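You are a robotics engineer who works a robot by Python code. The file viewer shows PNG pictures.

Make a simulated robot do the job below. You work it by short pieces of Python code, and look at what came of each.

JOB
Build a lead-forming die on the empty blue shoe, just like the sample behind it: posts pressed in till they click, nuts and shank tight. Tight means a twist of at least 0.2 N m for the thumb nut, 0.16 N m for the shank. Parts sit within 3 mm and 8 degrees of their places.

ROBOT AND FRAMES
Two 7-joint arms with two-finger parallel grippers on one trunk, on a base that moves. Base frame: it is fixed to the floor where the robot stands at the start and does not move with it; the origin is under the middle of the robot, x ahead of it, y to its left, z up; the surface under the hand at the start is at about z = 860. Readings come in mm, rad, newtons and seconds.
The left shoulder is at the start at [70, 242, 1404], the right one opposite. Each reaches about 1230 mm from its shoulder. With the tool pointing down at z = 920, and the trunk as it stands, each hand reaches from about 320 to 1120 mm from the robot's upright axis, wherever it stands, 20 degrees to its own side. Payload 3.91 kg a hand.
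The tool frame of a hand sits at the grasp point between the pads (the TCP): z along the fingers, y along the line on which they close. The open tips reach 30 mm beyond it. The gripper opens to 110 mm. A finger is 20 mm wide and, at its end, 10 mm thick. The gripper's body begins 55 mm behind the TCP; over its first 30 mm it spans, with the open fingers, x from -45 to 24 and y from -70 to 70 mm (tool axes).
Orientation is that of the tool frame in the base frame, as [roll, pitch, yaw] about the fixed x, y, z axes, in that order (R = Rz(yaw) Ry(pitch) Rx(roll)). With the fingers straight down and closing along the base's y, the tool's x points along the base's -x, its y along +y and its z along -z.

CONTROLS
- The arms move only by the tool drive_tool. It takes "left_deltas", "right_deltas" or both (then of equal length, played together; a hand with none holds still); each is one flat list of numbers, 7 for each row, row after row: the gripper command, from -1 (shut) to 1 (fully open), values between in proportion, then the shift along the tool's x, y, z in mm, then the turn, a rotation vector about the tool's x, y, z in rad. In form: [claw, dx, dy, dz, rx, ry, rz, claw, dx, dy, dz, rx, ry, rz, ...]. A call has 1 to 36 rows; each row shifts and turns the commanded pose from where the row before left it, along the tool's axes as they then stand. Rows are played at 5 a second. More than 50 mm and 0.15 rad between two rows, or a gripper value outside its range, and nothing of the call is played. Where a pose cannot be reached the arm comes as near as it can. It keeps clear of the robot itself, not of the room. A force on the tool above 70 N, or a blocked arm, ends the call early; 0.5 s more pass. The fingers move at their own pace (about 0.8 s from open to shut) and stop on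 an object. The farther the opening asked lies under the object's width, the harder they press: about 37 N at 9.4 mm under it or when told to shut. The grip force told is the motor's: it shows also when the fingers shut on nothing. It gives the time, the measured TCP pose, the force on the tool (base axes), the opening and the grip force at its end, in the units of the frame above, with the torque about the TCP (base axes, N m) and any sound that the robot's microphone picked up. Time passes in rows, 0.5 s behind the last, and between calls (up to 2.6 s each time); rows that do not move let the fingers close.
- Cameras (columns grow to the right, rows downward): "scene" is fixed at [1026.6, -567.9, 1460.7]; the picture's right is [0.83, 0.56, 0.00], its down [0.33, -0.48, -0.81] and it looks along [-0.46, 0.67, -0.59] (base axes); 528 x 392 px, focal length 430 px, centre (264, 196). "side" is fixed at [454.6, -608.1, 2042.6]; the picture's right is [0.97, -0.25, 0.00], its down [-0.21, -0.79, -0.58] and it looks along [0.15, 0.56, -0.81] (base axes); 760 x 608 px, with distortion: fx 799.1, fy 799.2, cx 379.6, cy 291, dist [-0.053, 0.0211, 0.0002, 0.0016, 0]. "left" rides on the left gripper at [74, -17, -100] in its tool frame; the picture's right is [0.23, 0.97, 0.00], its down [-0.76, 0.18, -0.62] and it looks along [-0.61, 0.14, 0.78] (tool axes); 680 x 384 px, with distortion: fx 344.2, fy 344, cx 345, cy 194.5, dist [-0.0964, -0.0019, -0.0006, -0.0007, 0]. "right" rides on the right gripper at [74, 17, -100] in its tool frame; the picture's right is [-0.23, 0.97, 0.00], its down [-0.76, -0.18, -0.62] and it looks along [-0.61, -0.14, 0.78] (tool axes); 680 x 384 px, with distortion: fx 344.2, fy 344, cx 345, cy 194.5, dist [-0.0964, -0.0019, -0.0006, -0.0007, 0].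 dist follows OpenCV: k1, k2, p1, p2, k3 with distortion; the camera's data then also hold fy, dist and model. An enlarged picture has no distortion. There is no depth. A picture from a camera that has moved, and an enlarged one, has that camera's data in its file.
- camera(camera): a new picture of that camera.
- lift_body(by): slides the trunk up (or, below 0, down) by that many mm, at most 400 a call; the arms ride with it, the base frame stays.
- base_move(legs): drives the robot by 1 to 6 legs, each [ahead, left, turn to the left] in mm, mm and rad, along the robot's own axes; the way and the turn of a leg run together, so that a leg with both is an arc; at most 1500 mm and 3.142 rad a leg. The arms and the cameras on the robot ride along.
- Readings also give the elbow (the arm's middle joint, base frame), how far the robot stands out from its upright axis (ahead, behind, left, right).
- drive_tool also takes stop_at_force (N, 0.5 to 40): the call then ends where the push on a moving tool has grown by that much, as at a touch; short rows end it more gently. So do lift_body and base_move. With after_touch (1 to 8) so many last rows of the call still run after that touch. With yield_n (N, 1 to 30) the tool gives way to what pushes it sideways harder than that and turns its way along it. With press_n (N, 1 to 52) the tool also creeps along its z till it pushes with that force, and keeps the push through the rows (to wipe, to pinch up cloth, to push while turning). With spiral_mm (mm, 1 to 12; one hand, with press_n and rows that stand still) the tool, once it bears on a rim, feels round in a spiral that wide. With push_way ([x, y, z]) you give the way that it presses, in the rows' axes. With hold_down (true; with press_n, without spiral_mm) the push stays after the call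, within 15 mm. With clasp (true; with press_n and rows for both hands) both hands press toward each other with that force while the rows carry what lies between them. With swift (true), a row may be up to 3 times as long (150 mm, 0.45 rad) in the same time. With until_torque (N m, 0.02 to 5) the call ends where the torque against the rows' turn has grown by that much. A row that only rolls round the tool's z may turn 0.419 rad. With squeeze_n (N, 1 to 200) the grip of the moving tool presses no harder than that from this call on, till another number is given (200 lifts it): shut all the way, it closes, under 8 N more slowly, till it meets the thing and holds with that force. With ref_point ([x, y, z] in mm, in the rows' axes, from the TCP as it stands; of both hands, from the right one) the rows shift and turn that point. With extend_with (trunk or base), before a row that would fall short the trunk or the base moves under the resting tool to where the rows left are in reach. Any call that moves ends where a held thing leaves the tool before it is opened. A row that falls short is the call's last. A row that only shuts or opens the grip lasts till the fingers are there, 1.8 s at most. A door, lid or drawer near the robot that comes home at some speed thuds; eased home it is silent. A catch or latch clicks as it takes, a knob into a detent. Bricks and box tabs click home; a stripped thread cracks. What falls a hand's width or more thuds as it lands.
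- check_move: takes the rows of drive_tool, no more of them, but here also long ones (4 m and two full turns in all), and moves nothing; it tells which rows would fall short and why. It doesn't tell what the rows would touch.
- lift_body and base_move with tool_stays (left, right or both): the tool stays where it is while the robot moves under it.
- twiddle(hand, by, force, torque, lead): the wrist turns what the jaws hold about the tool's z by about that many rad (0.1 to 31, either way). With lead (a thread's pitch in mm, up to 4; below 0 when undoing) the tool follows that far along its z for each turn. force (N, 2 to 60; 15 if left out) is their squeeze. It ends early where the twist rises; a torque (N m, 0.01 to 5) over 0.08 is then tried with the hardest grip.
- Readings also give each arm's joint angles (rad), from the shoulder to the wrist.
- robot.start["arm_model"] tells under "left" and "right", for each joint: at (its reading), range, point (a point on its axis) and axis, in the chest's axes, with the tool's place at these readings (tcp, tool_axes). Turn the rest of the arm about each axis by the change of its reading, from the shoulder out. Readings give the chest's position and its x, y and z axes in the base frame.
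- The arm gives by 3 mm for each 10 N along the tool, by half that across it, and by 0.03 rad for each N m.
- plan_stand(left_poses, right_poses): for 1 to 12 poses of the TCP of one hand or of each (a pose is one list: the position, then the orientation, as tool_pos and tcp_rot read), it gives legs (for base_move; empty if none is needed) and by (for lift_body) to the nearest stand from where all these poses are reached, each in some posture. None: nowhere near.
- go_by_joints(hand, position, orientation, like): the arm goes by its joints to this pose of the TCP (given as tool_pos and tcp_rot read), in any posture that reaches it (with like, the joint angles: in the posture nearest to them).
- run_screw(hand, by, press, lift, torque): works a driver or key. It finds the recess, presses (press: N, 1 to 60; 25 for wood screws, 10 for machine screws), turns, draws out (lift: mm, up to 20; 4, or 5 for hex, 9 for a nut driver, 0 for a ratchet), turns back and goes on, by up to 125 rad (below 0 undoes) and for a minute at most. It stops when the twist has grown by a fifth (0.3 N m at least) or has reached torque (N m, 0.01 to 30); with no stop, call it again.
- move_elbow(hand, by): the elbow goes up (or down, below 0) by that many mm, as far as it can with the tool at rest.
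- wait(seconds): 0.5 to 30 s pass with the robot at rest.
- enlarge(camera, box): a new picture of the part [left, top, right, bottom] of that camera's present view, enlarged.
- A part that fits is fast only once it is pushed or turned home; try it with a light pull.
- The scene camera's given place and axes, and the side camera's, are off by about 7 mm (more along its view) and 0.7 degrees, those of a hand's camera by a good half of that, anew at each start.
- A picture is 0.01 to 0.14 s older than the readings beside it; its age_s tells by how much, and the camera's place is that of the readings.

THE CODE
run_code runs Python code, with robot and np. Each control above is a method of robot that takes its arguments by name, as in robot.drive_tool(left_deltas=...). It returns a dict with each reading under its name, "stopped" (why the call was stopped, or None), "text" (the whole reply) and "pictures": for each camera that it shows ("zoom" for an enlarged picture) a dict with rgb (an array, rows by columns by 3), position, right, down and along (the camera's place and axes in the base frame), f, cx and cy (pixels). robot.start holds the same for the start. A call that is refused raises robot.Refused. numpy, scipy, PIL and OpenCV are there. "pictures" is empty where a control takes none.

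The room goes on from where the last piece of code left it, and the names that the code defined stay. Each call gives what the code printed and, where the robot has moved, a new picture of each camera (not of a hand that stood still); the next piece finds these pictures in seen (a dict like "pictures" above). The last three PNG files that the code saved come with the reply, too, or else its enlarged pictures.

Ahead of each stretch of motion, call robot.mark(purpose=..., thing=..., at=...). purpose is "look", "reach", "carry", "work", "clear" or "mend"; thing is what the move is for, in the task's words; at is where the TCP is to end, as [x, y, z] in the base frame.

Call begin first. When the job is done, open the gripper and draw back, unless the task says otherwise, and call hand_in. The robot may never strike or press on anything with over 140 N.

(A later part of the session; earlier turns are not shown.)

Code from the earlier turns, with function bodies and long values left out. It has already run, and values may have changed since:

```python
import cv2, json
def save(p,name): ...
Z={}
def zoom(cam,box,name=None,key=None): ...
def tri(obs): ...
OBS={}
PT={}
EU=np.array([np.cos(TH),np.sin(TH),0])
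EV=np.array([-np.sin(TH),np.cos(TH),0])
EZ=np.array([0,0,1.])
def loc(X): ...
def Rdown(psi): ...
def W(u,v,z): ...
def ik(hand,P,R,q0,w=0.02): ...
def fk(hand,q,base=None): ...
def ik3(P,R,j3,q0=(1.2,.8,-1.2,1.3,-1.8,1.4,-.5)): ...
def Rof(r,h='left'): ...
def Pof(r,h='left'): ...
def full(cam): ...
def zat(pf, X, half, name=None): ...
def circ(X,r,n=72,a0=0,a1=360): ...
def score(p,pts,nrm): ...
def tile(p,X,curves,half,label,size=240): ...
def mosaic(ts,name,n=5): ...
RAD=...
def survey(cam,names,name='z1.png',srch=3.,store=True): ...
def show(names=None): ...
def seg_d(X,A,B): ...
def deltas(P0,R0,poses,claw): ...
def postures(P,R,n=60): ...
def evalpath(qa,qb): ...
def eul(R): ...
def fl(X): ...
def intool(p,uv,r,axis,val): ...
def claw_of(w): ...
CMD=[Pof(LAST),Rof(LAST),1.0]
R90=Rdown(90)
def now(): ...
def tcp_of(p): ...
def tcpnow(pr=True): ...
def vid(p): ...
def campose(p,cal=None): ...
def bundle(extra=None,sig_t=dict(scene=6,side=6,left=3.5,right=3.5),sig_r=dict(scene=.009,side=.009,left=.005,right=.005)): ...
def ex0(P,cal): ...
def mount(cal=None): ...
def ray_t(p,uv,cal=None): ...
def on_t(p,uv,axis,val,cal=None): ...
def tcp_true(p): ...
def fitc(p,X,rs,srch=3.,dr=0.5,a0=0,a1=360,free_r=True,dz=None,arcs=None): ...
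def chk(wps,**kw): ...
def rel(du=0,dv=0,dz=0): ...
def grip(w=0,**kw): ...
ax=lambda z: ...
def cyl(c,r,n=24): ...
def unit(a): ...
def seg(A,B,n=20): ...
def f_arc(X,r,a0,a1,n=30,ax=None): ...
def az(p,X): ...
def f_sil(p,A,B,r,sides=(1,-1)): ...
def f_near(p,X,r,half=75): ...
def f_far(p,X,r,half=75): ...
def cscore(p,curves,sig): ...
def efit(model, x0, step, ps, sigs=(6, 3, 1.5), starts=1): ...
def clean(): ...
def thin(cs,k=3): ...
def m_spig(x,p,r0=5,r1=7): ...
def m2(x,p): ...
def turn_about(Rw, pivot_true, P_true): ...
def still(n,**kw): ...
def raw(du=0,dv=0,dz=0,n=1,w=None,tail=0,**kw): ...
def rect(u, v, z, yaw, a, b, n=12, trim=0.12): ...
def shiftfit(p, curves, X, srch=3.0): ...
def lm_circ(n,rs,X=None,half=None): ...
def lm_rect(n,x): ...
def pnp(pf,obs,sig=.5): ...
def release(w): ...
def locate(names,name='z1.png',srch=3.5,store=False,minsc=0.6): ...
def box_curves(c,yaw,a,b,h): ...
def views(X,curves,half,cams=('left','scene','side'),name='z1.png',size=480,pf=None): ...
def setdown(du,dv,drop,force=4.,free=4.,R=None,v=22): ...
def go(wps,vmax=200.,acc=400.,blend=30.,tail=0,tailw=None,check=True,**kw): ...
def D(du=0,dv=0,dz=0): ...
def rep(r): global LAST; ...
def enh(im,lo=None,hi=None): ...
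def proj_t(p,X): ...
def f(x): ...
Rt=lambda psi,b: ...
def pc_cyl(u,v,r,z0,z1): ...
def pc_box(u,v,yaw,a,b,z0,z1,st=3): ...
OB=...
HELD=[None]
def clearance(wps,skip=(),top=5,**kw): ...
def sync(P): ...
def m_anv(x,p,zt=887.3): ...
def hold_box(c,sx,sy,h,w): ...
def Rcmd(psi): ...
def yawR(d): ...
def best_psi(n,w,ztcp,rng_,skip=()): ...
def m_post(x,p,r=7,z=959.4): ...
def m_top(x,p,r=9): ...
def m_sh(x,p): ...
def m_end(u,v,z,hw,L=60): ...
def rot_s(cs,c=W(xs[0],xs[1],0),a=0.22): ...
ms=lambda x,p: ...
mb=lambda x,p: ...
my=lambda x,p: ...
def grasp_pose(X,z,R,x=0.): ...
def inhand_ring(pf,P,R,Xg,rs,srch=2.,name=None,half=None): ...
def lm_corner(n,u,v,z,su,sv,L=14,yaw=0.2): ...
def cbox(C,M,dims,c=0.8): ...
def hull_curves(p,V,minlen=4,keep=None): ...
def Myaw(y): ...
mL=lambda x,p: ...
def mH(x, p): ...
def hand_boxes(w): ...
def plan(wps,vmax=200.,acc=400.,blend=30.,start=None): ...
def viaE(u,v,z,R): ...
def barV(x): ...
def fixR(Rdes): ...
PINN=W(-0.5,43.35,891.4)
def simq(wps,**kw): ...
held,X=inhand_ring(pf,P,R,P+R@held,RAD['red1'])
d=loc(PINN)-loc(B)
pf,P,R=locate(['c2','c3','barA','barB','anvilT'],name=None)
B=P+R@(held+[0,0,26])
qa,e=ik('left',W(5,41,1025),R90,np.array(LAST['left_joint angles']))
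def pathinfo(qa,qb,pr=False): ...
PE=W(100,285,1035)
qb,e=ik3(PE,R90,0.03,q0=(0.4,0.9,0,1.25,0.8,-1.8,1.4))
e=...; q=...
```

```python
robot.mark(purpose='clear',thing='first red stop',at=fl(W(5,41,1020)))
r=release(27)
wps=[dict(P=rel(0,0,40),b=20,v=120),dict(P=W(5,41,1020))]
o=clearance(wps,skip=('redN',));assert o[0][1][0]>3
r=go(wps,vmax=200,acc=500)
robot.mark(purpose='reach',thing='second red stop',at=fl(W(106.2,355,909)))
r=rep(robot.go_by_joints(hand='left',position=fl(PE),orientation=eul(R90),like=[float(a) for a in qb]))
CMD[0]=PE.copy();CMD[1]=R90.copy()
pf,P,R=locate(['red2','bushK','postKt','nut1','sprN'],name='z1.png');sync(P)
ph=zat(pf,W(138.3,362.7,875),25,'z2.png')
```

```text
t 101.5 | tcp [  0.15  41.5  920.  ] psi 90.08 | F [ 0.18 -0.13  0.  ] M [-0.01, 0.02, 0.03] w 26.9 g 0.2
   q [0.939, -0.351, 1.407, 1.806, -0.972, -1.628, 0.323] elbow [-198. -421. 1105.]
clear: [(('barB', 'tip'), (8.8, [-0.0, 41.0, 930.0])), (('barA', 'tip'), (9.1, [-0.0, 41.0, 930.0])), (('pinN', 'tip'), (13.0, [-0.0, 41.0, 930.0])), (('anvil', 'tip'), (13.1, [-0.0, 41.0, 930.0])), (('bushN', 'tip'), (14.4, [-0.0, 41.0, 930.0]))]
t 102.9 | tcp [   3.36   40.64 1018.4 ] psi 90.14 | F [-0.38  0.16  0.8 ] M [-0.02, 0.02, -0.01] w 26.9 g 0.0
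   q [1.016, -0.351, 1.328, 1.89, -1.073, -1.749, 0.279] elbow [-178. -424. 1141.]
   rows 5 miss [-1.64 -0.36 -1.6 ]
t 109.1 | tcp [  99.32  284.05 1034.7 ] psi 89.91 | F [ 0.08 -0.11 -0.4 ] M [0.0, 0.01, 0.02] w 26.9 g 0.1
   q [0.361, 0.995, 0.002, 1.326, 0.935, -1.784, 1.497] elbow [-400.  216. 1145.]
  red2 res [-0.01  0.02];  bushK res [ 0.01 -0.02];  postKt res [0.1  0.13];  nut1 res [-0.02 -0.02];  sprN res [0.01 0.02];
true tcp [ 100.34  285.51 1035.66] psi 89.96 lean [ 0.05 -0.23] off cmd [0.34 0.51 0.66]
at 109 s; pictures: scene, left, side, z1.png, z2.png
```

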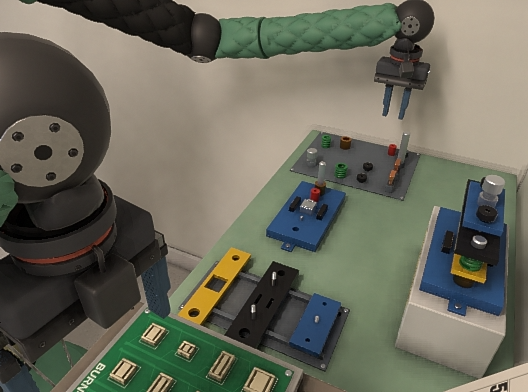

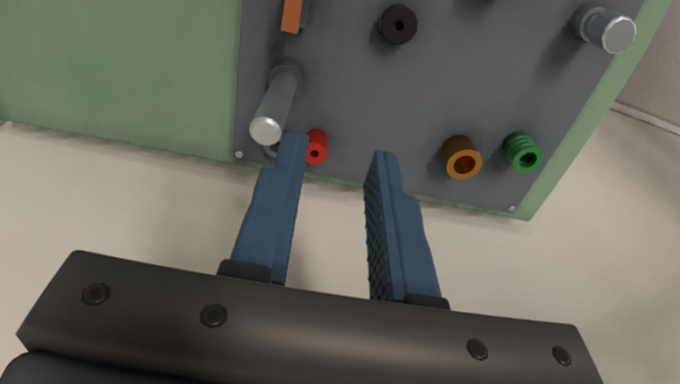

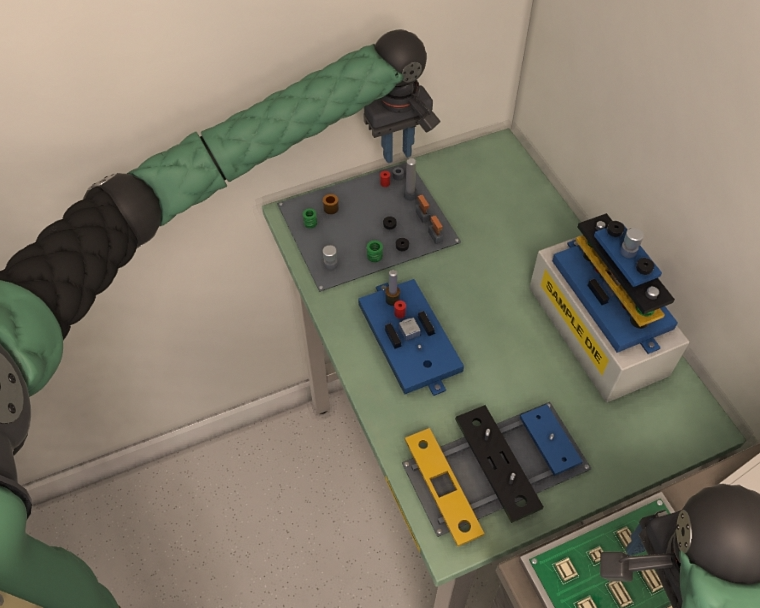

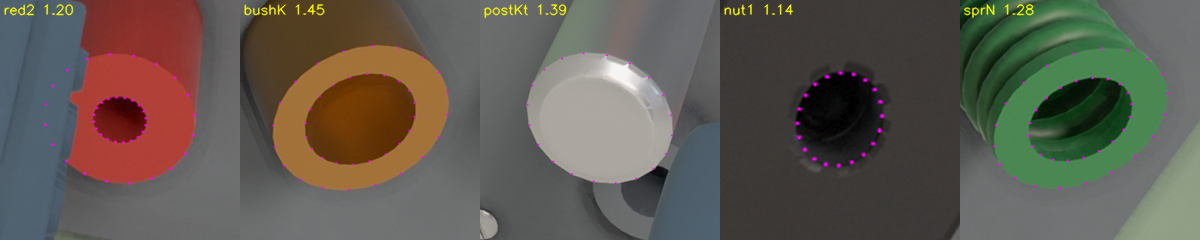

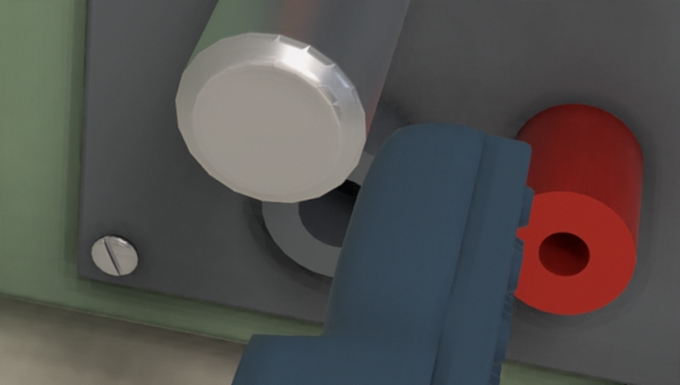

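```python
fs=full('scene');fd=full('side');pp=[zat(f,W(138.3,362.7,878),20) for f in(fs,fd)]
mh=lambda x,p:[f_arc(W(138.3,362.6,x[0]),x[1],0,354,60),f_arc(W(138.3,362.6,x[0]),x[2],0,354,60)]
x,sc=efit(mh,[879,10.5,5.5],[1,.5,.3],pp,sigs=(3,1.5),starts=4);print(x,sc)
mosaic([tile(p,W(138.3,362.7,878),thin(mh(x,p)),18,'',400) for p in pp],'z1.png')
OB['holderN']=pc_cyl(138.3,362.6,x[1],866,x[0]);OB['holderK']=pc_cyl(138.4,304.6,x[1]+2,866,x[0])
best_psi('red2',28,906,range(70,110,5));best_psi('red2',28,909,range(70,110,5))
```

```text
[881.15  10.97   5.78] 0.8567627617754958
[(70, (0.0, 'holderN', 'tip')), (75, (0.0, 'holderN', 'tip')), (80, (0.0, 'holderN', 'tip')), (85, (0.0, 'holderN', 'tip')), (90, (0.0, 'holderN', 'tip')), (95, (0.0, 'holderN', 'tip')), (100, (0.0, 'holderN', 'tip')), (105, (0.0, 'holderN', 'tip'))]
[(70, (0.0, 'holderN', 'tip')), (75, (0.0, 'holderN', 'tip')), (80, (0.0, 'holderN', 'tip')), (85, (0.0, 'holderN', 'tip')), (90, (0.0, 'holderN', 'tip')), (95, (0.0, 'holderN', 'tip')), (100, (0.0, 'holderN', 'tip')), (105, (0.0, 'holderN', 'tip'))]
at 109 s; pictures: z1.png
```

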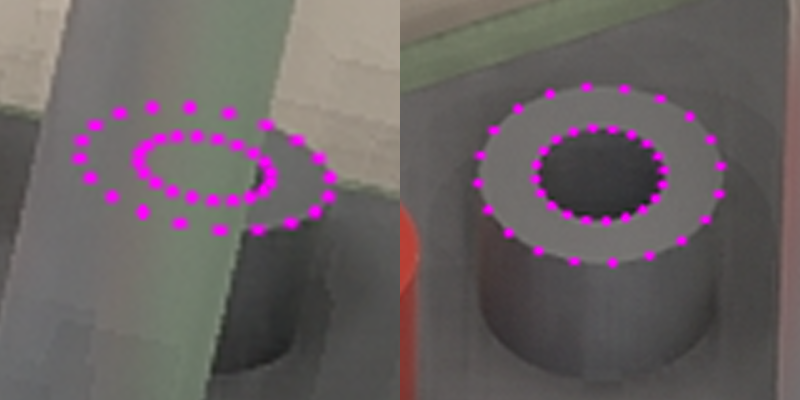

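```python
G=grasp_pose(PT['postKt'],956,R90)
wps=[dict(P=G+D(0,0,48),w=30,b=22),dict(P=G,v=70)]
o=clearance(wps,vmax=140);assert o[0][1][0]>3
robot.mark(purpose='reach',thing='thick guide post',at=fl(G))
r=go(wps,vmax=140,tail=1)
pf,P,R=locate(['red2','bushK','nut1','sprN'],name=None);sync(P)
d=loc(grasp_pose(PT['postKt'],956,R90))-loc(P);print('off',d)
if abs(d[0])>0.6: r=go([dict(P=rel(d[0],d[1],0),w=25)],vmax=25)
r=grip(0,squeeze_n=200)
pf,P,R=locate(['red2','bushK','nut1','sprN'],name=None);sync(P)
heldT,X=inhand_ring(pf,P,R,PT['postKt'],[9.0],name='z1.png')
```

```text
clear: [(('postK', 'tip'), (5.2, [138.0, 304.0, 994.0])), (('postK', 'finger'), (5.6, [139.0, 304.0, 963.0])), (('postK', 'base'), (37.4, [139.0, 304.0, 956.0])), (('pu1', 'tip'), (38.7, [139.0, 304.0, 956.0])), (('holderK', 'tip'), (44.9, [139.0, 304.0, 956.0]))]
t 110.8 | tcp [138.58 303.71 955.8 ] psi 89.91 | F [ 0.26 -1.05 -0.2 ] M [-0.02, 0.01, -0.01] w 30.0 g 0.0
   q [0.475, 0.918, -0.096, 1.098, 0.853, -1.665, 1.389] elbow [-358.  183. 1131.]
   rows 7 miss [-0.24 -0.79 -0.2 ]
  red2 res [ 0.   -0.03];  bushK res [-0.06 -0.  ];  nut1 res [0.03 0.  ];  sprN res [0.02 0.02];
true tcp [139.24 304.18 956.81] psi 89.94 lean [-0.12 -0.3 ] off cmd [ 0.42 -0.32  0.81]
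off [-0.42  0.32 -0.81]
t 111.6 | tcp [138.8  303.88 954.7 ] psi 89.91 | F [ 0.14  0.28 -0.6 ] M [-0.01, 0.07, 0.04] w 17.4 g 36.9
   q [0.469, 0.92, -0.093, 1.103, 0.852, -1.658, 1.391] elbow [-356.  185. 1128.]
red2 weak;   bushK res [-0.02 -0.03];  nut1 res [ 0.02 -0.  ];  sprN res [-0.01  0.03];
true tcp [138.8  304.44 955.97] psi 89.94 lean [ 0.18 -0.19] off cmd [-0.43  0.26 -0.84]
ring [138.5  304.75 960.6 ] in tool [-0.3   0.29 -4.63] sc 0.74
at 112 s; pictures: scene, left, side, z1.png
```

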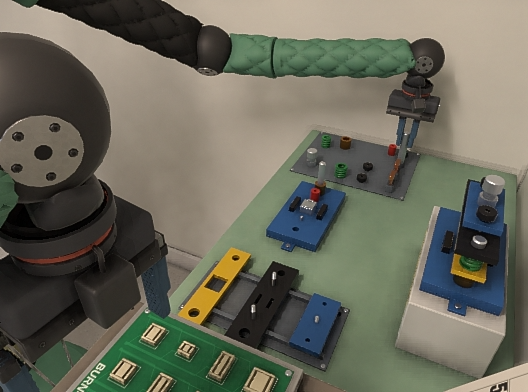

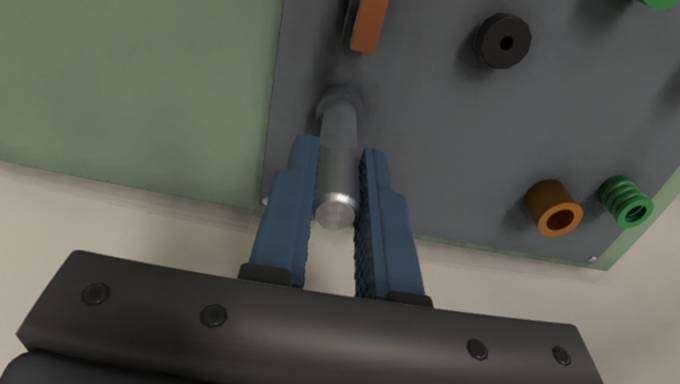

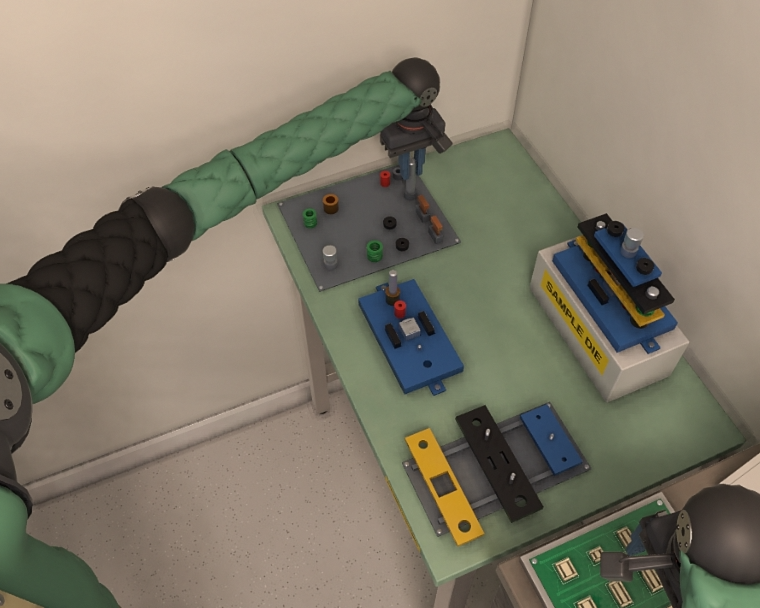

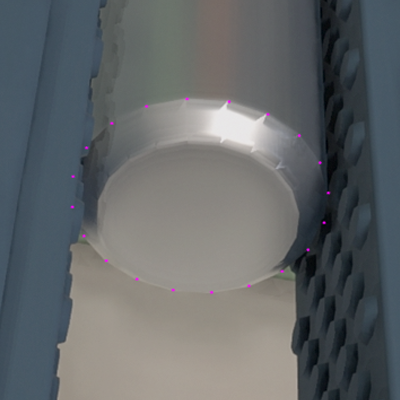

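```python
OB.pop('postK');HELD[0]=((-9.3,-8.7,-7),(8.7,9.3,88.5),17.5)
HK=W(-0.06,-68.6,881.4)
tgt=HK+(88+8)*EZ-CMD[1]@np.array([heldT[0],heldT[1],0])
wps=[dict(P=rel(0,0,66),v=100,b=30),dict(P=W(55,40,1020),b=60),dict(P=tgt+D(3,5,34),b=22),dict(P=tgt,v=70)]
o=clearance(wps,vmax=190,acc=320,skip=('tray','table','holderK'));assert o[0][1][0]>4
robot.mark(purpose='carry',thing='thick guide post',at=fl(W(0,-68.6,957)))
r=go(wps,vmax=190,acc=320,tail=2)
lm_circ('redN',[3.5,10],W(-.5,43.35,907.4))
pf,P,R=locate(['c1','c4','pinK','barA','barB','redN'],name='z2.png')
pH=zat(pf,HK+5*EZ,18);pS=zat(full('scene'),HK+20*EZ,35);pD=zat(full('side'),HK+20*EZ,35)
x,sc=efit(lambda x,p:[f_near(p,HK+x[0]*EU+x[1]*EV,7.25,80)],[0,0],[.5,.5],[pH],sigs=(3,1.5),starts=3);print('hole shift',x,sc);hs=x
heldT,Xt=inhand_ring(pf,P,R,P+R@heldT,[9.0])
def m2(x,p):
    E=W(*x[:3]);d=Xt-E;return m_spig([*x,80*(d@EU)/d[2],80*(d@EV)/d[2]],p,7,9)
E0=loc(P+R@np.array([heldT[0],heldT[1],86.3]))
x,sc=efit(m2,[*E0,11.6],[.4,.4,.6,.5],[pH,pS,pD],sigs=(4,2.5,1.5),starts=4);E=W(*x[:3]);d=unit(Xt-E)
print(x,sc,'offset',x[:3]-loc(HK),'in tool',R.T@(E-P),'lean',np.degrees([d@EU,d@EV]))
mosaic([tile(p,HK+12*EZ,thin(m2(x,p))+[circ(HK,7.25,20)],h,'',450) for p,h in((pH,16),(pS,22),(pD,22))],'z1.png');clean()
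```

```text
clear: [(('shoe', 'held'), (7.5, [0.0, -69.0, 977.0])), (('pinK', 'held'), (19.4, [1.0, -68.0, 983.0])), (('pu1', 'held'), (24.8, [129.0, 272.0, 1021.0])), (('anvil', 'held'), (27.2, [24.0, -22.0, 1015.0])), (('pu2', 'held'), (28.7, [111.0, 217.0, 1021.0]))]
t 115.7 | tcp [ -1.23 -69.71 976.2 ] psi 90.02 | F [-1.43 -0.1  -1.1 ] M [-0.02, -0.02, 0.0] w 17.4 g 36.7
   q [0.251, 0.949, -0.335, 1.944, 0.993, -1.751, 2.21] elbow [-426.  200. 1102.]
   rows 20 miss [-1.46 -0.82 -1.2 ]
pinK weak;   c1 res [-0.13  0.06];  c4 res [-0.04 -0.09];  barA res [4.28 0.57];  barB res [ 0.01 -0.03];  redN res [-0.36  0.58];
true tcp [  0.37 -69.18 978.09] psi 89.87 lean [-0.05 -0.18] off cmd [ 0.14 -0.28  0.69]
hole shift [-0.08 -0.03] 1.5089419850240653
ring [  0.13 -68.87 982.72] in tool [-0.3   0.24 -4.63] sc 0.97
[ -0.33 -68.68 890.41  12.09] 1.060475711012015 offset [-0.27 -0.08  9.01] in tool [-0.78  0.63 87.69] lean [ 0.29 -0.11]
at 116 s; pictures: scene, left, side, z2.png, z1.png
```

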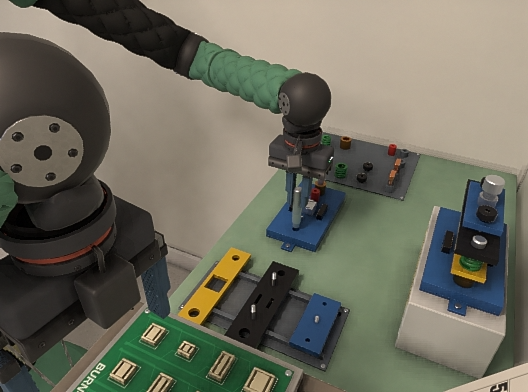

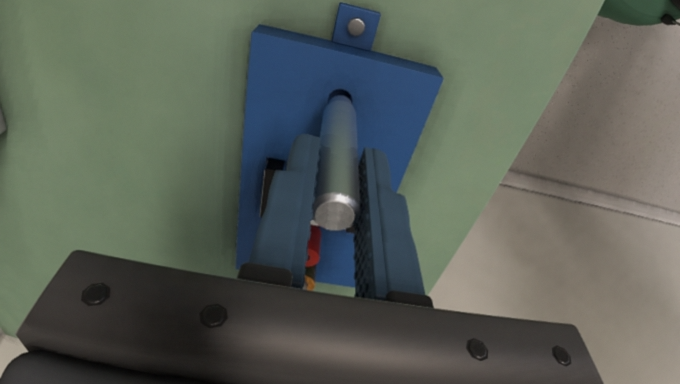

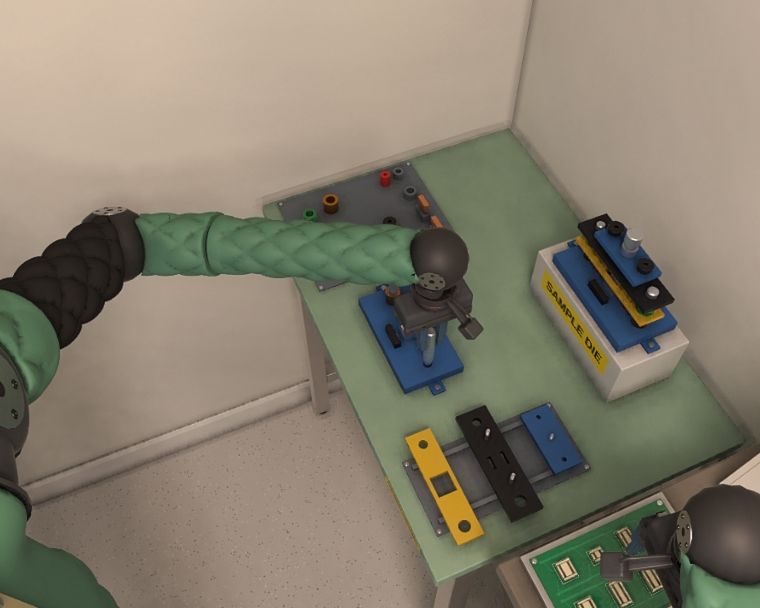

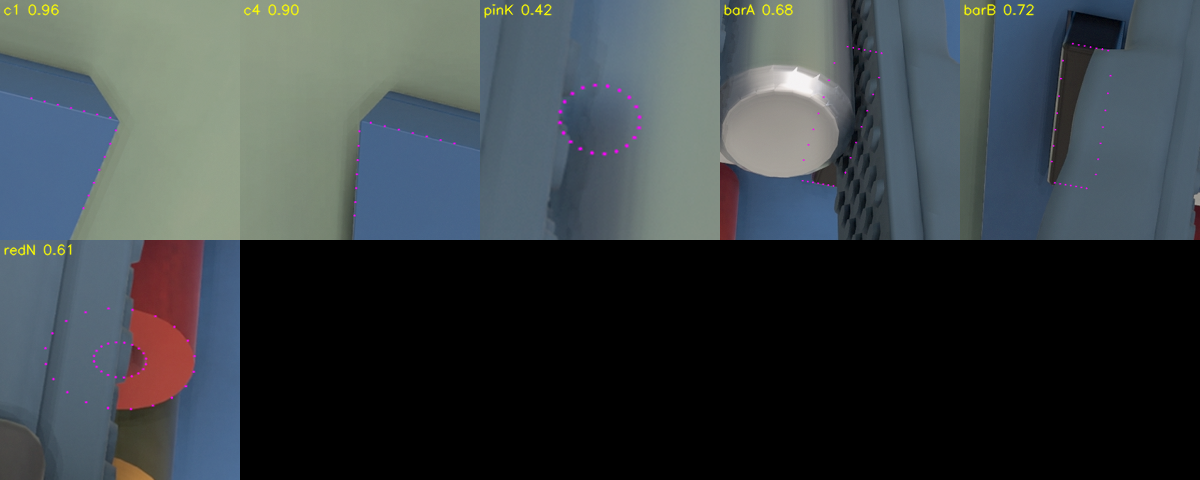

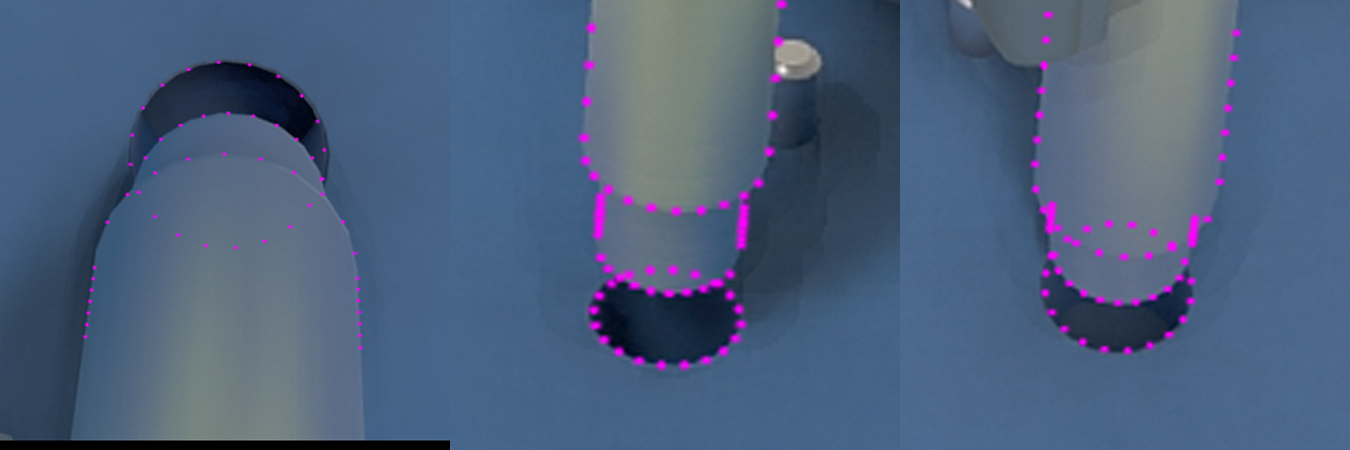

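```python
sync(P);z0=Pof(LAST)[2]
r=setdown(0.22,0.06,21.8,force=8,free=4,v=15)
assert z0-Pof(r)[2]>16.5
robot.mark(purpose='work',thing='thick guide post',at=fl(W(0,-68.6,957)))
r=still(6,press_n=30)
if 'snap' in r['text'] or 'click' in r['text']:
    r=raw(dz=14,n=4,tail=1)
pS=zat(full('scene'),HK+45*EZ,55);mosaic([tile(pS,HK+42*EZ,[f_near(pS,HK,9)[::2],f_near(pS,HK+80.6*EZ,9)[::2]],52,'',700)],'z1.png')
```

```text
t 117.3 | tcp [ -0.34 -69.84 956.7 ] psi 90.02 | F [-1.05  0.45  3.8 ] M [0.04, 0.08, -0.03] w 17.4 g 37.3
   q [0.239, 0.939, -0.346, 1.923, 0.972, -1.726, 2.197] elbow [-429.  195. 1096.]
   rows 7 miss [-0.93 -0.72  0.41]
t 118.7 | tcp [  0.11 -69.5  956.  ] psi 90.02 | F [-7.33  1.04 29.6 ] M [0.03, 0.11, 0.01] w 17.4 g 36.8
   q [0.241, 0.935, -0.347, 1.913, 0.969, -1.723, 2.19] elbow [-428.  193. 1096.]
   >> ['heard: snap']
t 119.8 | tcp [  0.11 -69.5  956.  ] psi 90.02 | F [-5.42  3.09 -5.3 ] M [0.06, -0.01, 0.0] w 17.4 g 36.7
   q [0.236, 0.937, -0.342, 1.925, 0.969, -1.726, 2.197] elbow [-428.  196. 1096.]
at 120 s; pictures: scene, left, side, z1.png
```

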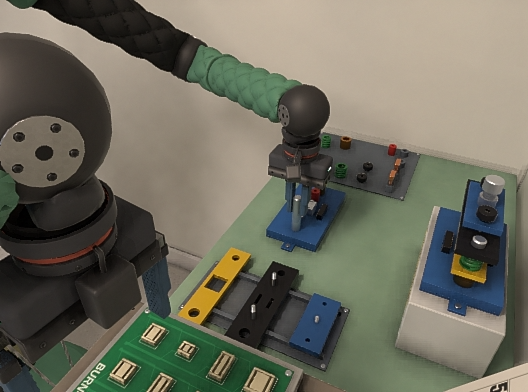

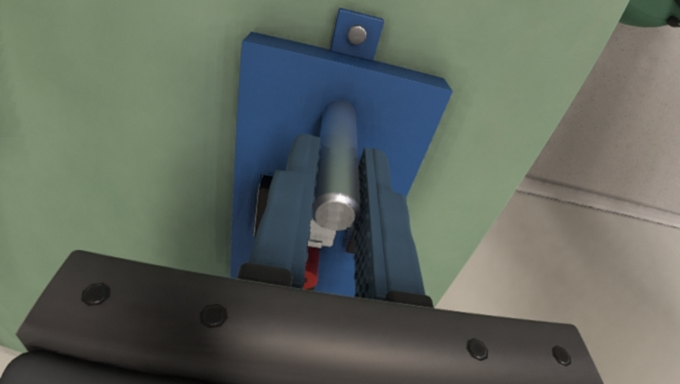

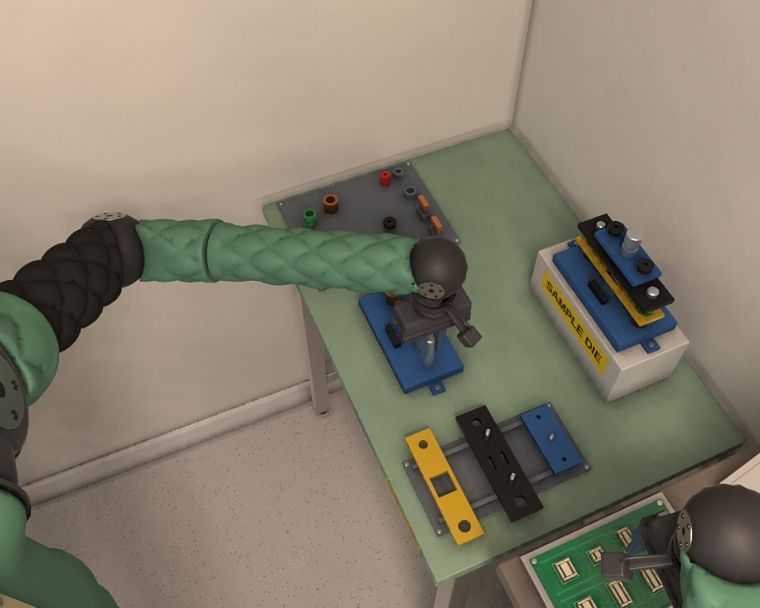

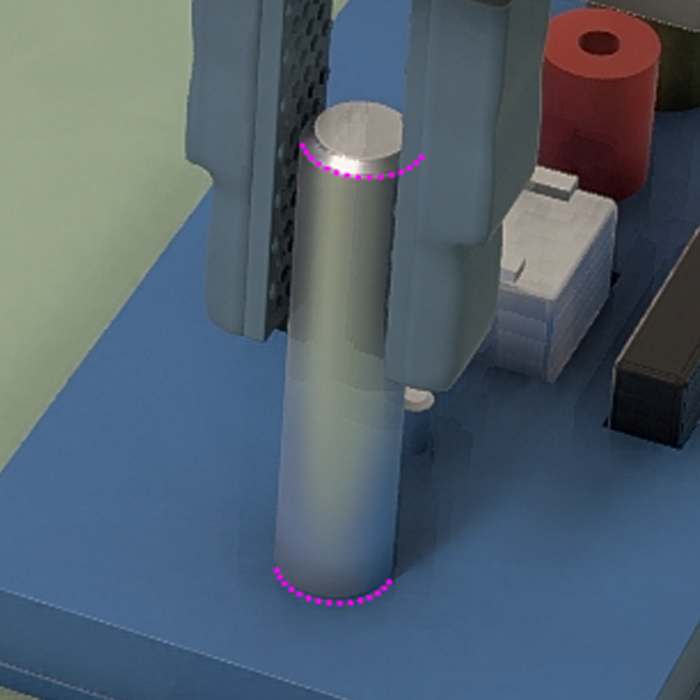

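```python
HELD[0]=None;OB['postK']=pc_cyl(-.06,-68.6,9,881,963.8);lm_circ('postKt',[9.0],W(-.06,-68.6,961.8))
pz=zoom('left',[0,192,340,384]);pz2=zoom('left',[340,192,680,384],'z2.png');save(pz,'z1.png')
pf=full('left')
def on_t_full(p,uv,axis,val):
    K=np.array([[p['f'],0,p['cx']],[0,p['fy'],p['cy']],[0,0,1]]);x,y=cv2.undistortPoints(np.array([[uv]],float),K,np.array(p['dist'],float))[0,0]
    C,R=mount();d=R@np.array([x,y,1]);return C+d*(val-C[axis])/d[axis]
print([on_t_full(pf,uv,0,23) for uv in[(73,252),(575,324),(18,330),(610,383)]])
```

```text
[array([ 23.  , -54.67, -57.21]), array([ 23.  ,  55.12, -56.39]), array([ 23.  , -54.89, -74.45]), array([ 23.  ,  57.16, -71.16])]
at 120 s; pictures: z2.png, z1.png
```

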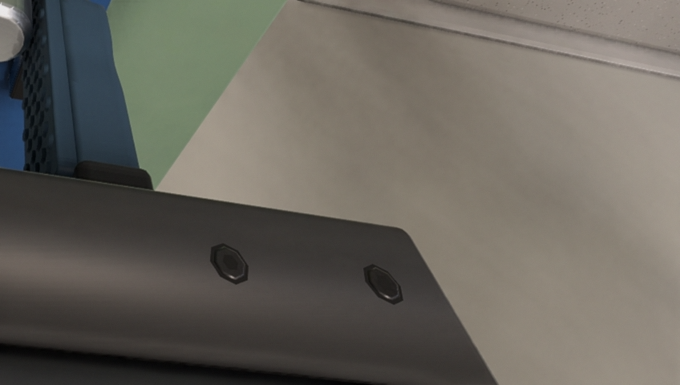

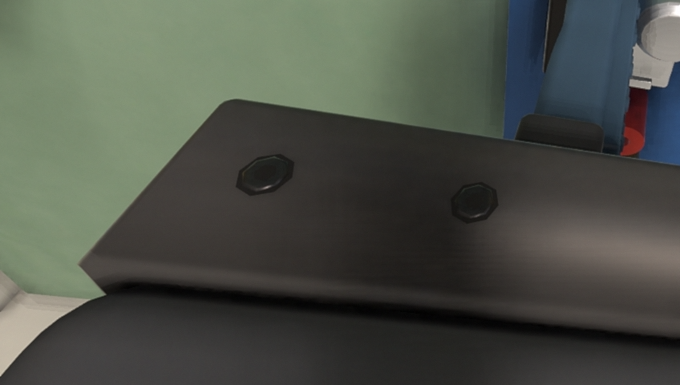

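```python
def hand_boxes(w):
    hy=max(57,w/2+16)
    B=[('body',(-24,-hy,-85),(24,hy,-54)),('box',(-45,-28,-100),(-24,28,-63)),('upper',(-42,-45,-170),(40,45,-85)),('wrist',(-46,-46,-238),(46,46,-170)),('cam',(64,-42,-135),(112,4,-86))]
    for s in (1,-1):
        for nm,x,y0,y1,z0,z1 in [('tip',10,0,10,2,30),('finger',10,0,15,-44,2),('base',13,-2,20,-55,-44)]:
            ys=sorted([s*(w/2+y0),s*(w/2+y1)]);B.append((nm,(-x,ys[0],z0),(x,ys[1],z1)))
    if HELD[0] is not None: B+=[('held',)+tuple(HELD[0][:2])]
    return B
robot.mark(purpose='clear',thing='thick guide post',at=fl(W(0,-68,1005)))
r=release(28);CMD[0]=W(0.9,-69.3,958.6)
R60=Rdown(60);G=grasp_pose(PT['red2'],905.5,R60,x=-3)
wps=[dict(P=rel(2,3,52),b=22,v=140),dict(P=G+D(-12,-55,88),R=R60,w=28,b=50),dict(P=G+D(0,0,50),b=15),dict(P=G+D(0,0,23),v=90)]
o=clearance(wps+[dict(P=G)],vmax=225,top=7);assert o[0][1][0]>2.5
robot.mark(purpose='reach',thing='second red stop',at=fl(G))
r=go(wps,vmax=225,tail=1)
lm_circ('holderN',[5.8,11],W(138.3,362.6,881.15));lm_circ('holderK',[7.8,13],W(138.45,304.6,881.15))
pf,P,R=locate(['red2','bushK','holderN','holderK','sprN'],name='z1.png');sync(P);print(R.T@(PT['red2']-P))
```

```text
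t 121.5 | tcp [ -0.91 -68.85 957.  ] psi 90.02 | F [ 0.38 -0.16 -0.6 ] M [0.01, 0.02, 0.0] w 28.3 g 0.0
   q [0.234, 0.937, -0.342, 1.925, 0.969, -1.724, 2.197] elbow [-432.  197. 1094.]
clear: [(('postK', 'tip'), (2.3, [3.0, -65.0, 995.0])), (('red2', 'tip'), (3.7, [105.0, 352.0, 906.0])), (('postK', 'finger'), (3.9, [1.0, -69.0, 963.0])), (('wall', 'wrist'), (4.0, [105.0, 352.0, 931.0])), (('holderN', 'tip'), (4.7, [105.0, 352.0, 906.0])), (('wall', 'upper'), (8.0, [105.0, 352.0, 931.0])), (('tray', 'tip'), (9.5, [105.0, 352.0, 906.0]))]
Traceback (most recent call last):
  File "code82", line 14, in <module>
    o=clearance(wps+[dict(P=G)],vmax=225,top=7);assert o[0][1][0]>2.5
                                                       ^^^^^^^^^^^^^^
AssertionError
at 121 s; pictures: scene, left, side
```

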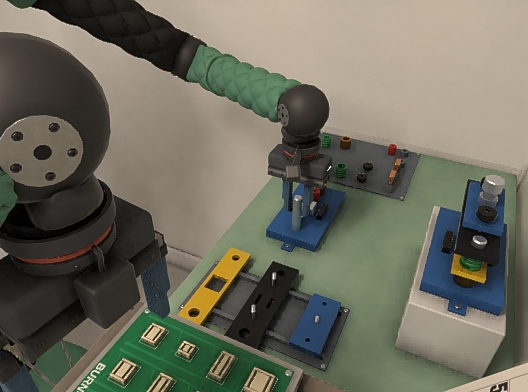

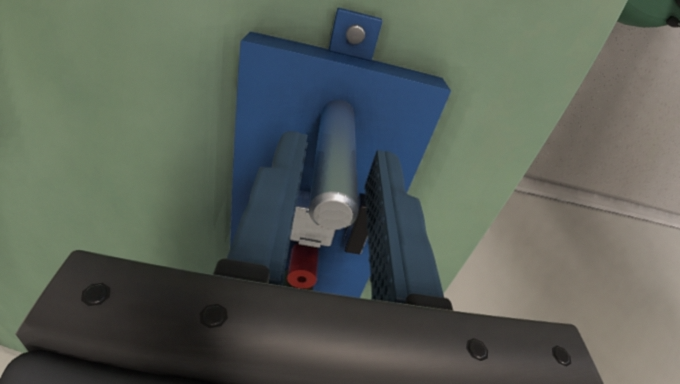

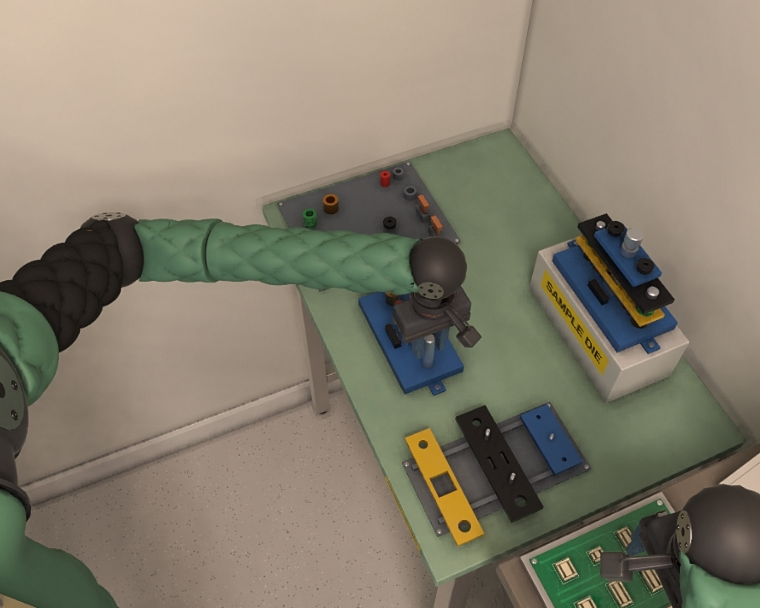

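```python
CMD[0]=W(0.2,-69,958.4)
wps=[dict(P=rel(0,3,58),b=20,v=140),dict(P=G+D(-12,-55,88),R=R60,w=28,b=50),dict(P=G+D(0,0,50),b=15),dict(P=G+D(0,0,23),v=90)]
o=clearance(wps+[dict(P=G)],vmax=225,top=4);assert o[0][1][0]>2.5
robot.mark(purpose='reach',thing='second red stop',at=fl(G))
r=go(wps,vmax=225,tail=1)
lm_circ('holderN',[5.8,11],W(138.3,362.6,881.15));lm_circ('holderK',[7.8,13],W(138.45,304.6,881.15))
pf,P,R=locate(['red2','bushK','holderN','holderK','sprN'],name='z1.png');sync(P);print(R.T@(PT['red2']-P))
```

```text
clear: [(('red2', 'tip'), (3.7, [105.0, 352.0, 906.0])), (('wall', 'wrist'), (4.0, [105.0, 352.0, 929.0])), (('postK', 'tip'), (4.6, [0.0, -66.0, 994.0])), (('holderN', 'tip'), (4.7, [105.0, 352.0, 906.0]))]
t 125.4 | tcp [104.1  352.45 924.9 ] psi 60.12 | F [-0.45 -0.34  0.2 ] M [0.01, 0.01, -0.02] w 28.3 g 0.0
   q [0.449, 1.082, -0.342, 1.056, 1.115, -1.477, 0.883] elbow [-387.  233. 1183.]
   rows 19 miss [-0.92  0.3  -3.6 ]
holderN weak; sprN out;   red2 res [-0.01 -0.01];  bushK res [0.   0.01];  holderK res [ 0.03 -0.01];
true tcp [105.28 352.14 926.9 ] psi 60.19 lean [ 0.01 -0.08] off cmd [ 0.26 -0.02 -1.6 ]
[-2.93  0.62 34.89]
at 125 s; pictures: scene, left, side, z1.png
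```

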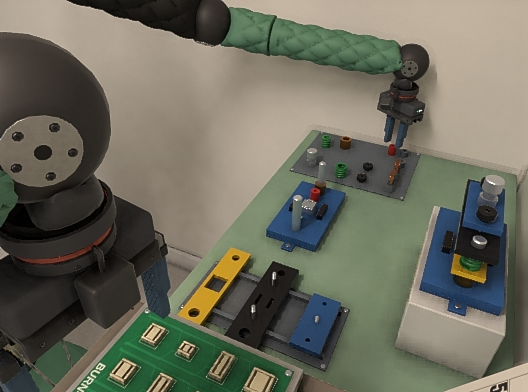

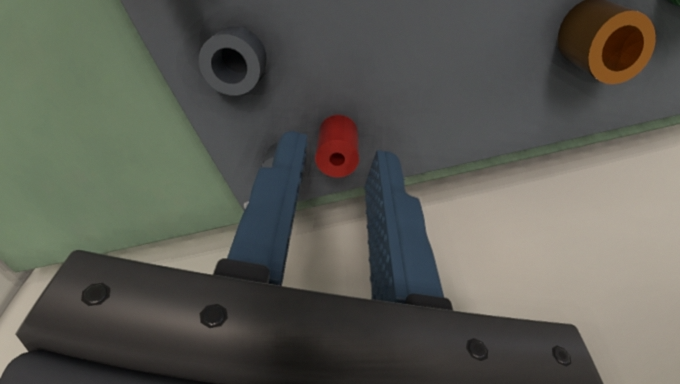

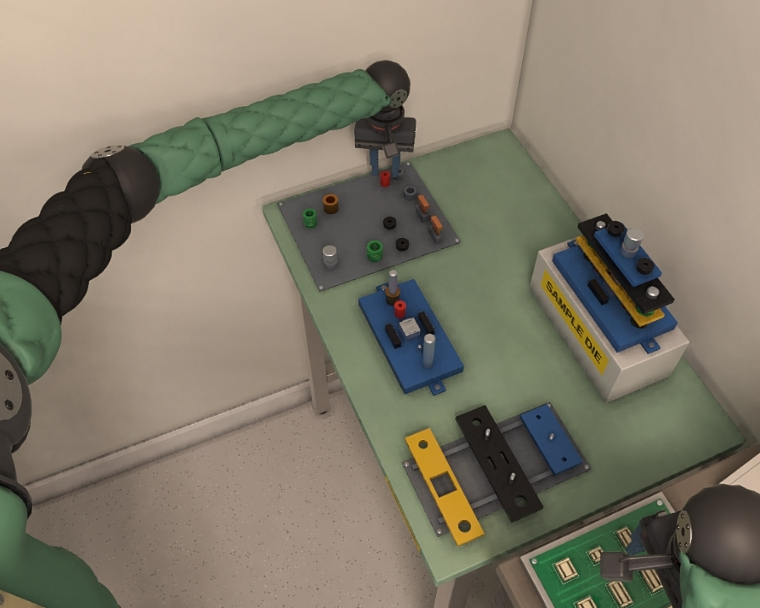

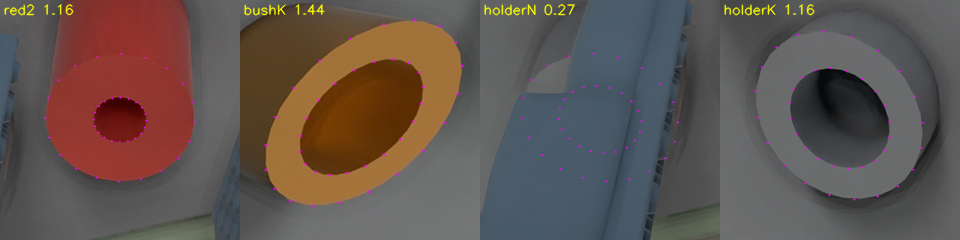

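```python
G=grasp_pose(PT['red2'],905.5,R60,x=-3)
r=go([dict(P=G)],vmax=55);r=grip(0,squeeze_n=20);assert 17<r['left_width']<21
pf,P,R=locate(['bushK','holderK','holderN'],name=None);sync(P)
held,X=inhand_ring(pf,P,R,PT['red2'],RAD['red2'])
hold_box(held,18,20,26,19.5);OB.pop('red2')
PINK=W(-0.22,-36.6,891.4)
tgt=PINK+(26+7)*EZ-CMD[1]@held
wps=[dict(P=rel(0,-3,52),v=110,b=28),dict(P=W(62,60,962),b=50),dict(P=W(30,-18,960),b=20),dict(P=tgt+D(0,1,15),b=12,v=90),dict(P=tgt,v=50)]
o=clearance(wps,vmax=190,acc=320,skip=('tray','table','wall','holderN'),top=6);assert o[0][1][0]>4.5
robot.mark(purpose='carry',thing='second red stop',at=fl(tgt-17*EZ))
r=go(wps,vmax=190,acc=320,tail=2)
pf,P,R=locate(['c1','c4','c3','barB','redN','postKt'],name='z2.png');sync(P)
held,X=inhand_ring(pf,P,R,P+R@held,RAD['red1'])
B=P+R@(held+[0,0,26]);print('bottom',loc(B),'pin',loc(PINK))
ps=views(PINK+10*EZ,lambda p:thin([f_arc(X,10,0,354,60),f_near(p,B,10,85),f_near(p,PINK-10*EZ,3,85)]+f_sil(p,PINK-1*EZ,PINK-10*EZ,3)),25,size=480,pf=pf)
```

```text
t 126.5 | tcp [104.53 350.48 903.5 ] psi 60.12 | F [-0.28 -0.57  0.  ] M [-0.02, -0.02, 0.02] w 28.3 g 0.0
   q [0.447, 1.063, -0.347, 1.03, 1.103, -1.452, 0.873] elbow [-388.  228. 1175.]
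   rows 3 miss [-0.49 -1.68 -2.  ]
t 127.4 | tcp [104.39 350.9  903.7 ] psi 60.06 | F [0.49 0.64 0.4 ] M [0.01, -0.04, 0.0] w 17.9 g 17.9
   q [0.449, 1.061, -0.349, 1.026, 1.103, -1.456, 0.867] elbow [-388.  228. 1175.]
holderN weak;   bushK res [ 0.   -0.01];  holderK res [-0.03  0.01];
true tcp [104.72 351.53 906.03] psi 60.09 lean [-0.16 -0.14] off cmd [-0.31 -0.62  0.53]
ring [106.32 354.78 892.  ] in tool [-3.67  0.22 14.01] sc 1.07
clear: [(('postK', 'tip'), (5.0, [-2.0, -40.0, 938.0])), (('postK', 'finger'), (5.0, [-2.0, -40.0, 938.0])), (('pinK', 'held'), (7.0, [-2.0, -40.0, 938.0])), (('postK', 'held'), (10.6, [-2.0, -40.0, 938.0])), (('anvil', 'held'), (12.0, [-2.0, -40.0, 938.0])), (('anvil', 'tip'), (13.3, [-2.0, -40.0, 938.0]))]
t 130.1 | tcp [ 65.91  99.01 957.9 ] psi 60.06 | F [-0.5   0.07 -0.3 ] M [-0.01, 0.01, 0.0] w 0.0 g 14.8
   q [0.295, 1.075, -0.335, 1.637, 1.093, -1.595, 1.401] elbow [-426.  235. 1162.]
   >> ['stopped in row 12 (left hand): the held thing left the tool; the commanded pose is now the measured one']
   rows 19 miss [-1.71  0.21 -3.55]
c1 out; c4 weak; barB out; redN out; postKt out;   c3 res [ 0.01 -0.02];
true tcp [ 66.95  98.29 959.16] psi 60.19 lean [-0.22  0.09] off cmd [-0.67 -0.5  -2.28]
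ring [ 66.21 103.65 945.15] in tool [-4.29  3.24 14.02] sc 0.21
bottom [ 66.11 103.69 919.15] pin [ -0.22 -36.6  891.4 ]
at 130 s; pictures: scene, left, side, z2.png, z1.png
```

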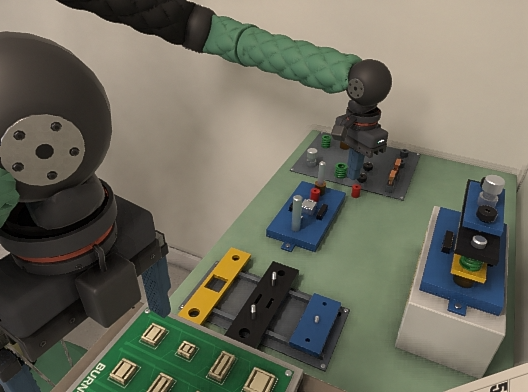

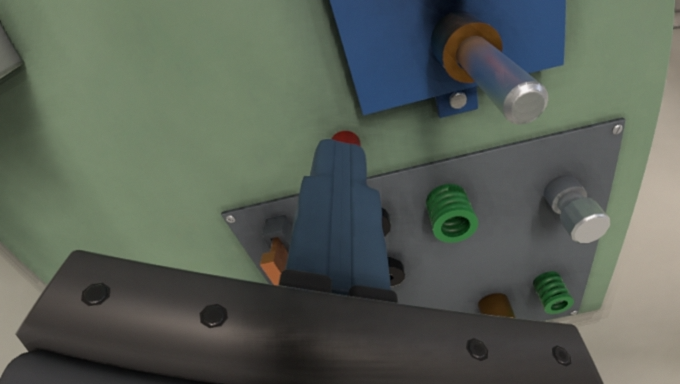

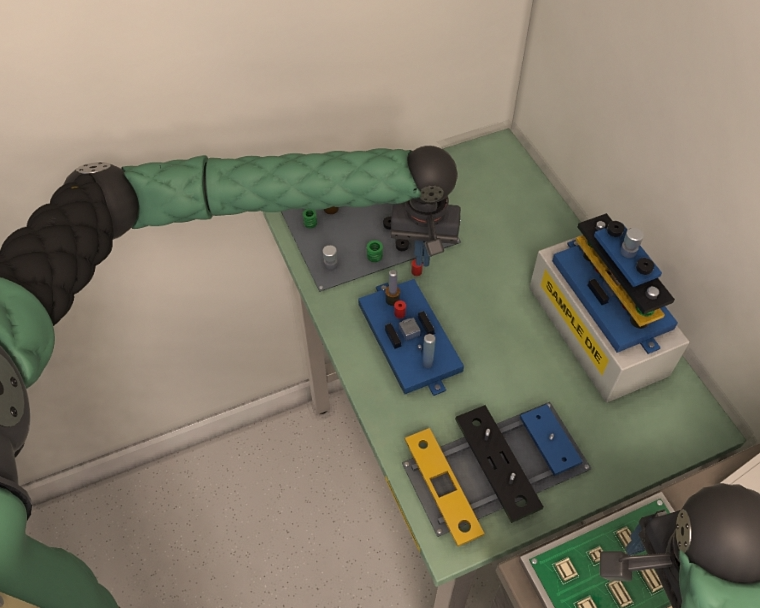

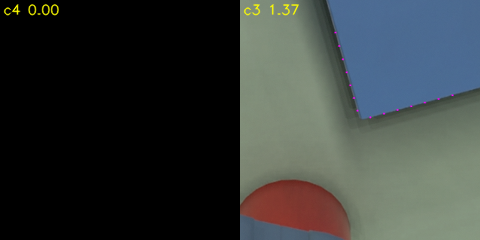

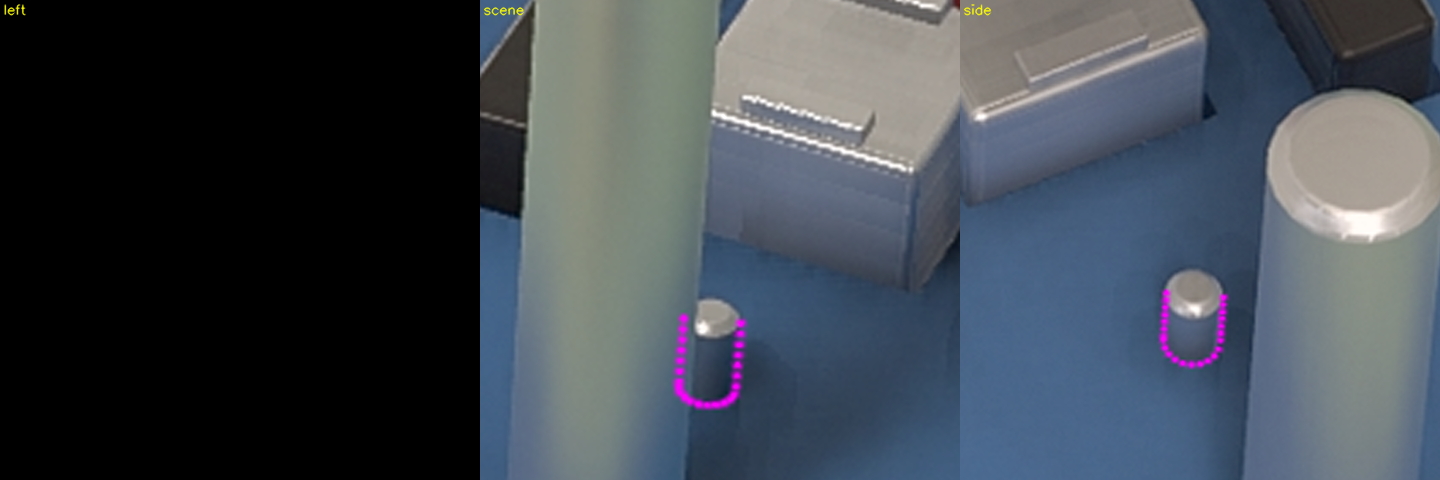

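```python
HELD[0]=None;CMD[:]=[Pof(LAST),Rof(LAST),-1.0]
fs=full('scene');fd=full('side')
Z['tmpS']=fs;Z['tmpD']=fd
X0=tri([('tmpS',(356,186)),('tmpD',(417,265))]);print(loc(X0))
pp=[zat(f,X0-10*EZ,28) for f in(fs,fd)]
mr=lambda x,p:[f_arc(W(*x),10,0,354,60),f_arc(W(*x),3.5,0,354,30),f_near(p,W(*x)-26*EZ,10,80)]+f_sil(p,W(*x)-2*EZ,W(*x)-24*EZ,10)
x,sc=efit(mr,[*loc(X0)[:2],887],[1.5,1.5,1],pp,starts=5);print(x,sc)
mosaic([tile(p,W(*x)-10*EZ,thin(mr(x,p)),26,'',450) for p in pp],'z1.png')
lm_circ('red2',[3.5,10],W(*x));OBS.pop('red2');OBS.pop('red1');OB['red2']=pc_cyl(x[0],x[1],10,861,x[2])
pf,P,R=locate(['c3','sprK','sprN','postNt','nut1'],name='z2.png');sync(P)
```

```text
[ 69.75 124.26 891.48]
[ 72.04 129.22 887.76] 1.1567344510834512
  c3 res [-0.05 -0.03];  sprK res [ 0.11 -0.05];  sprN res [-0.01  0.03];  postNt res [-0.06  0.  ];  nut1 res [-0.06  0.02];
true tcp [ 66.76  98.02 960.  ] psi 60.11 lean [-0.18 -0.01] off cmd [ 0.85 -0.99  2.1 ]
at 130 s; pictures: z1.png, z2.png
```

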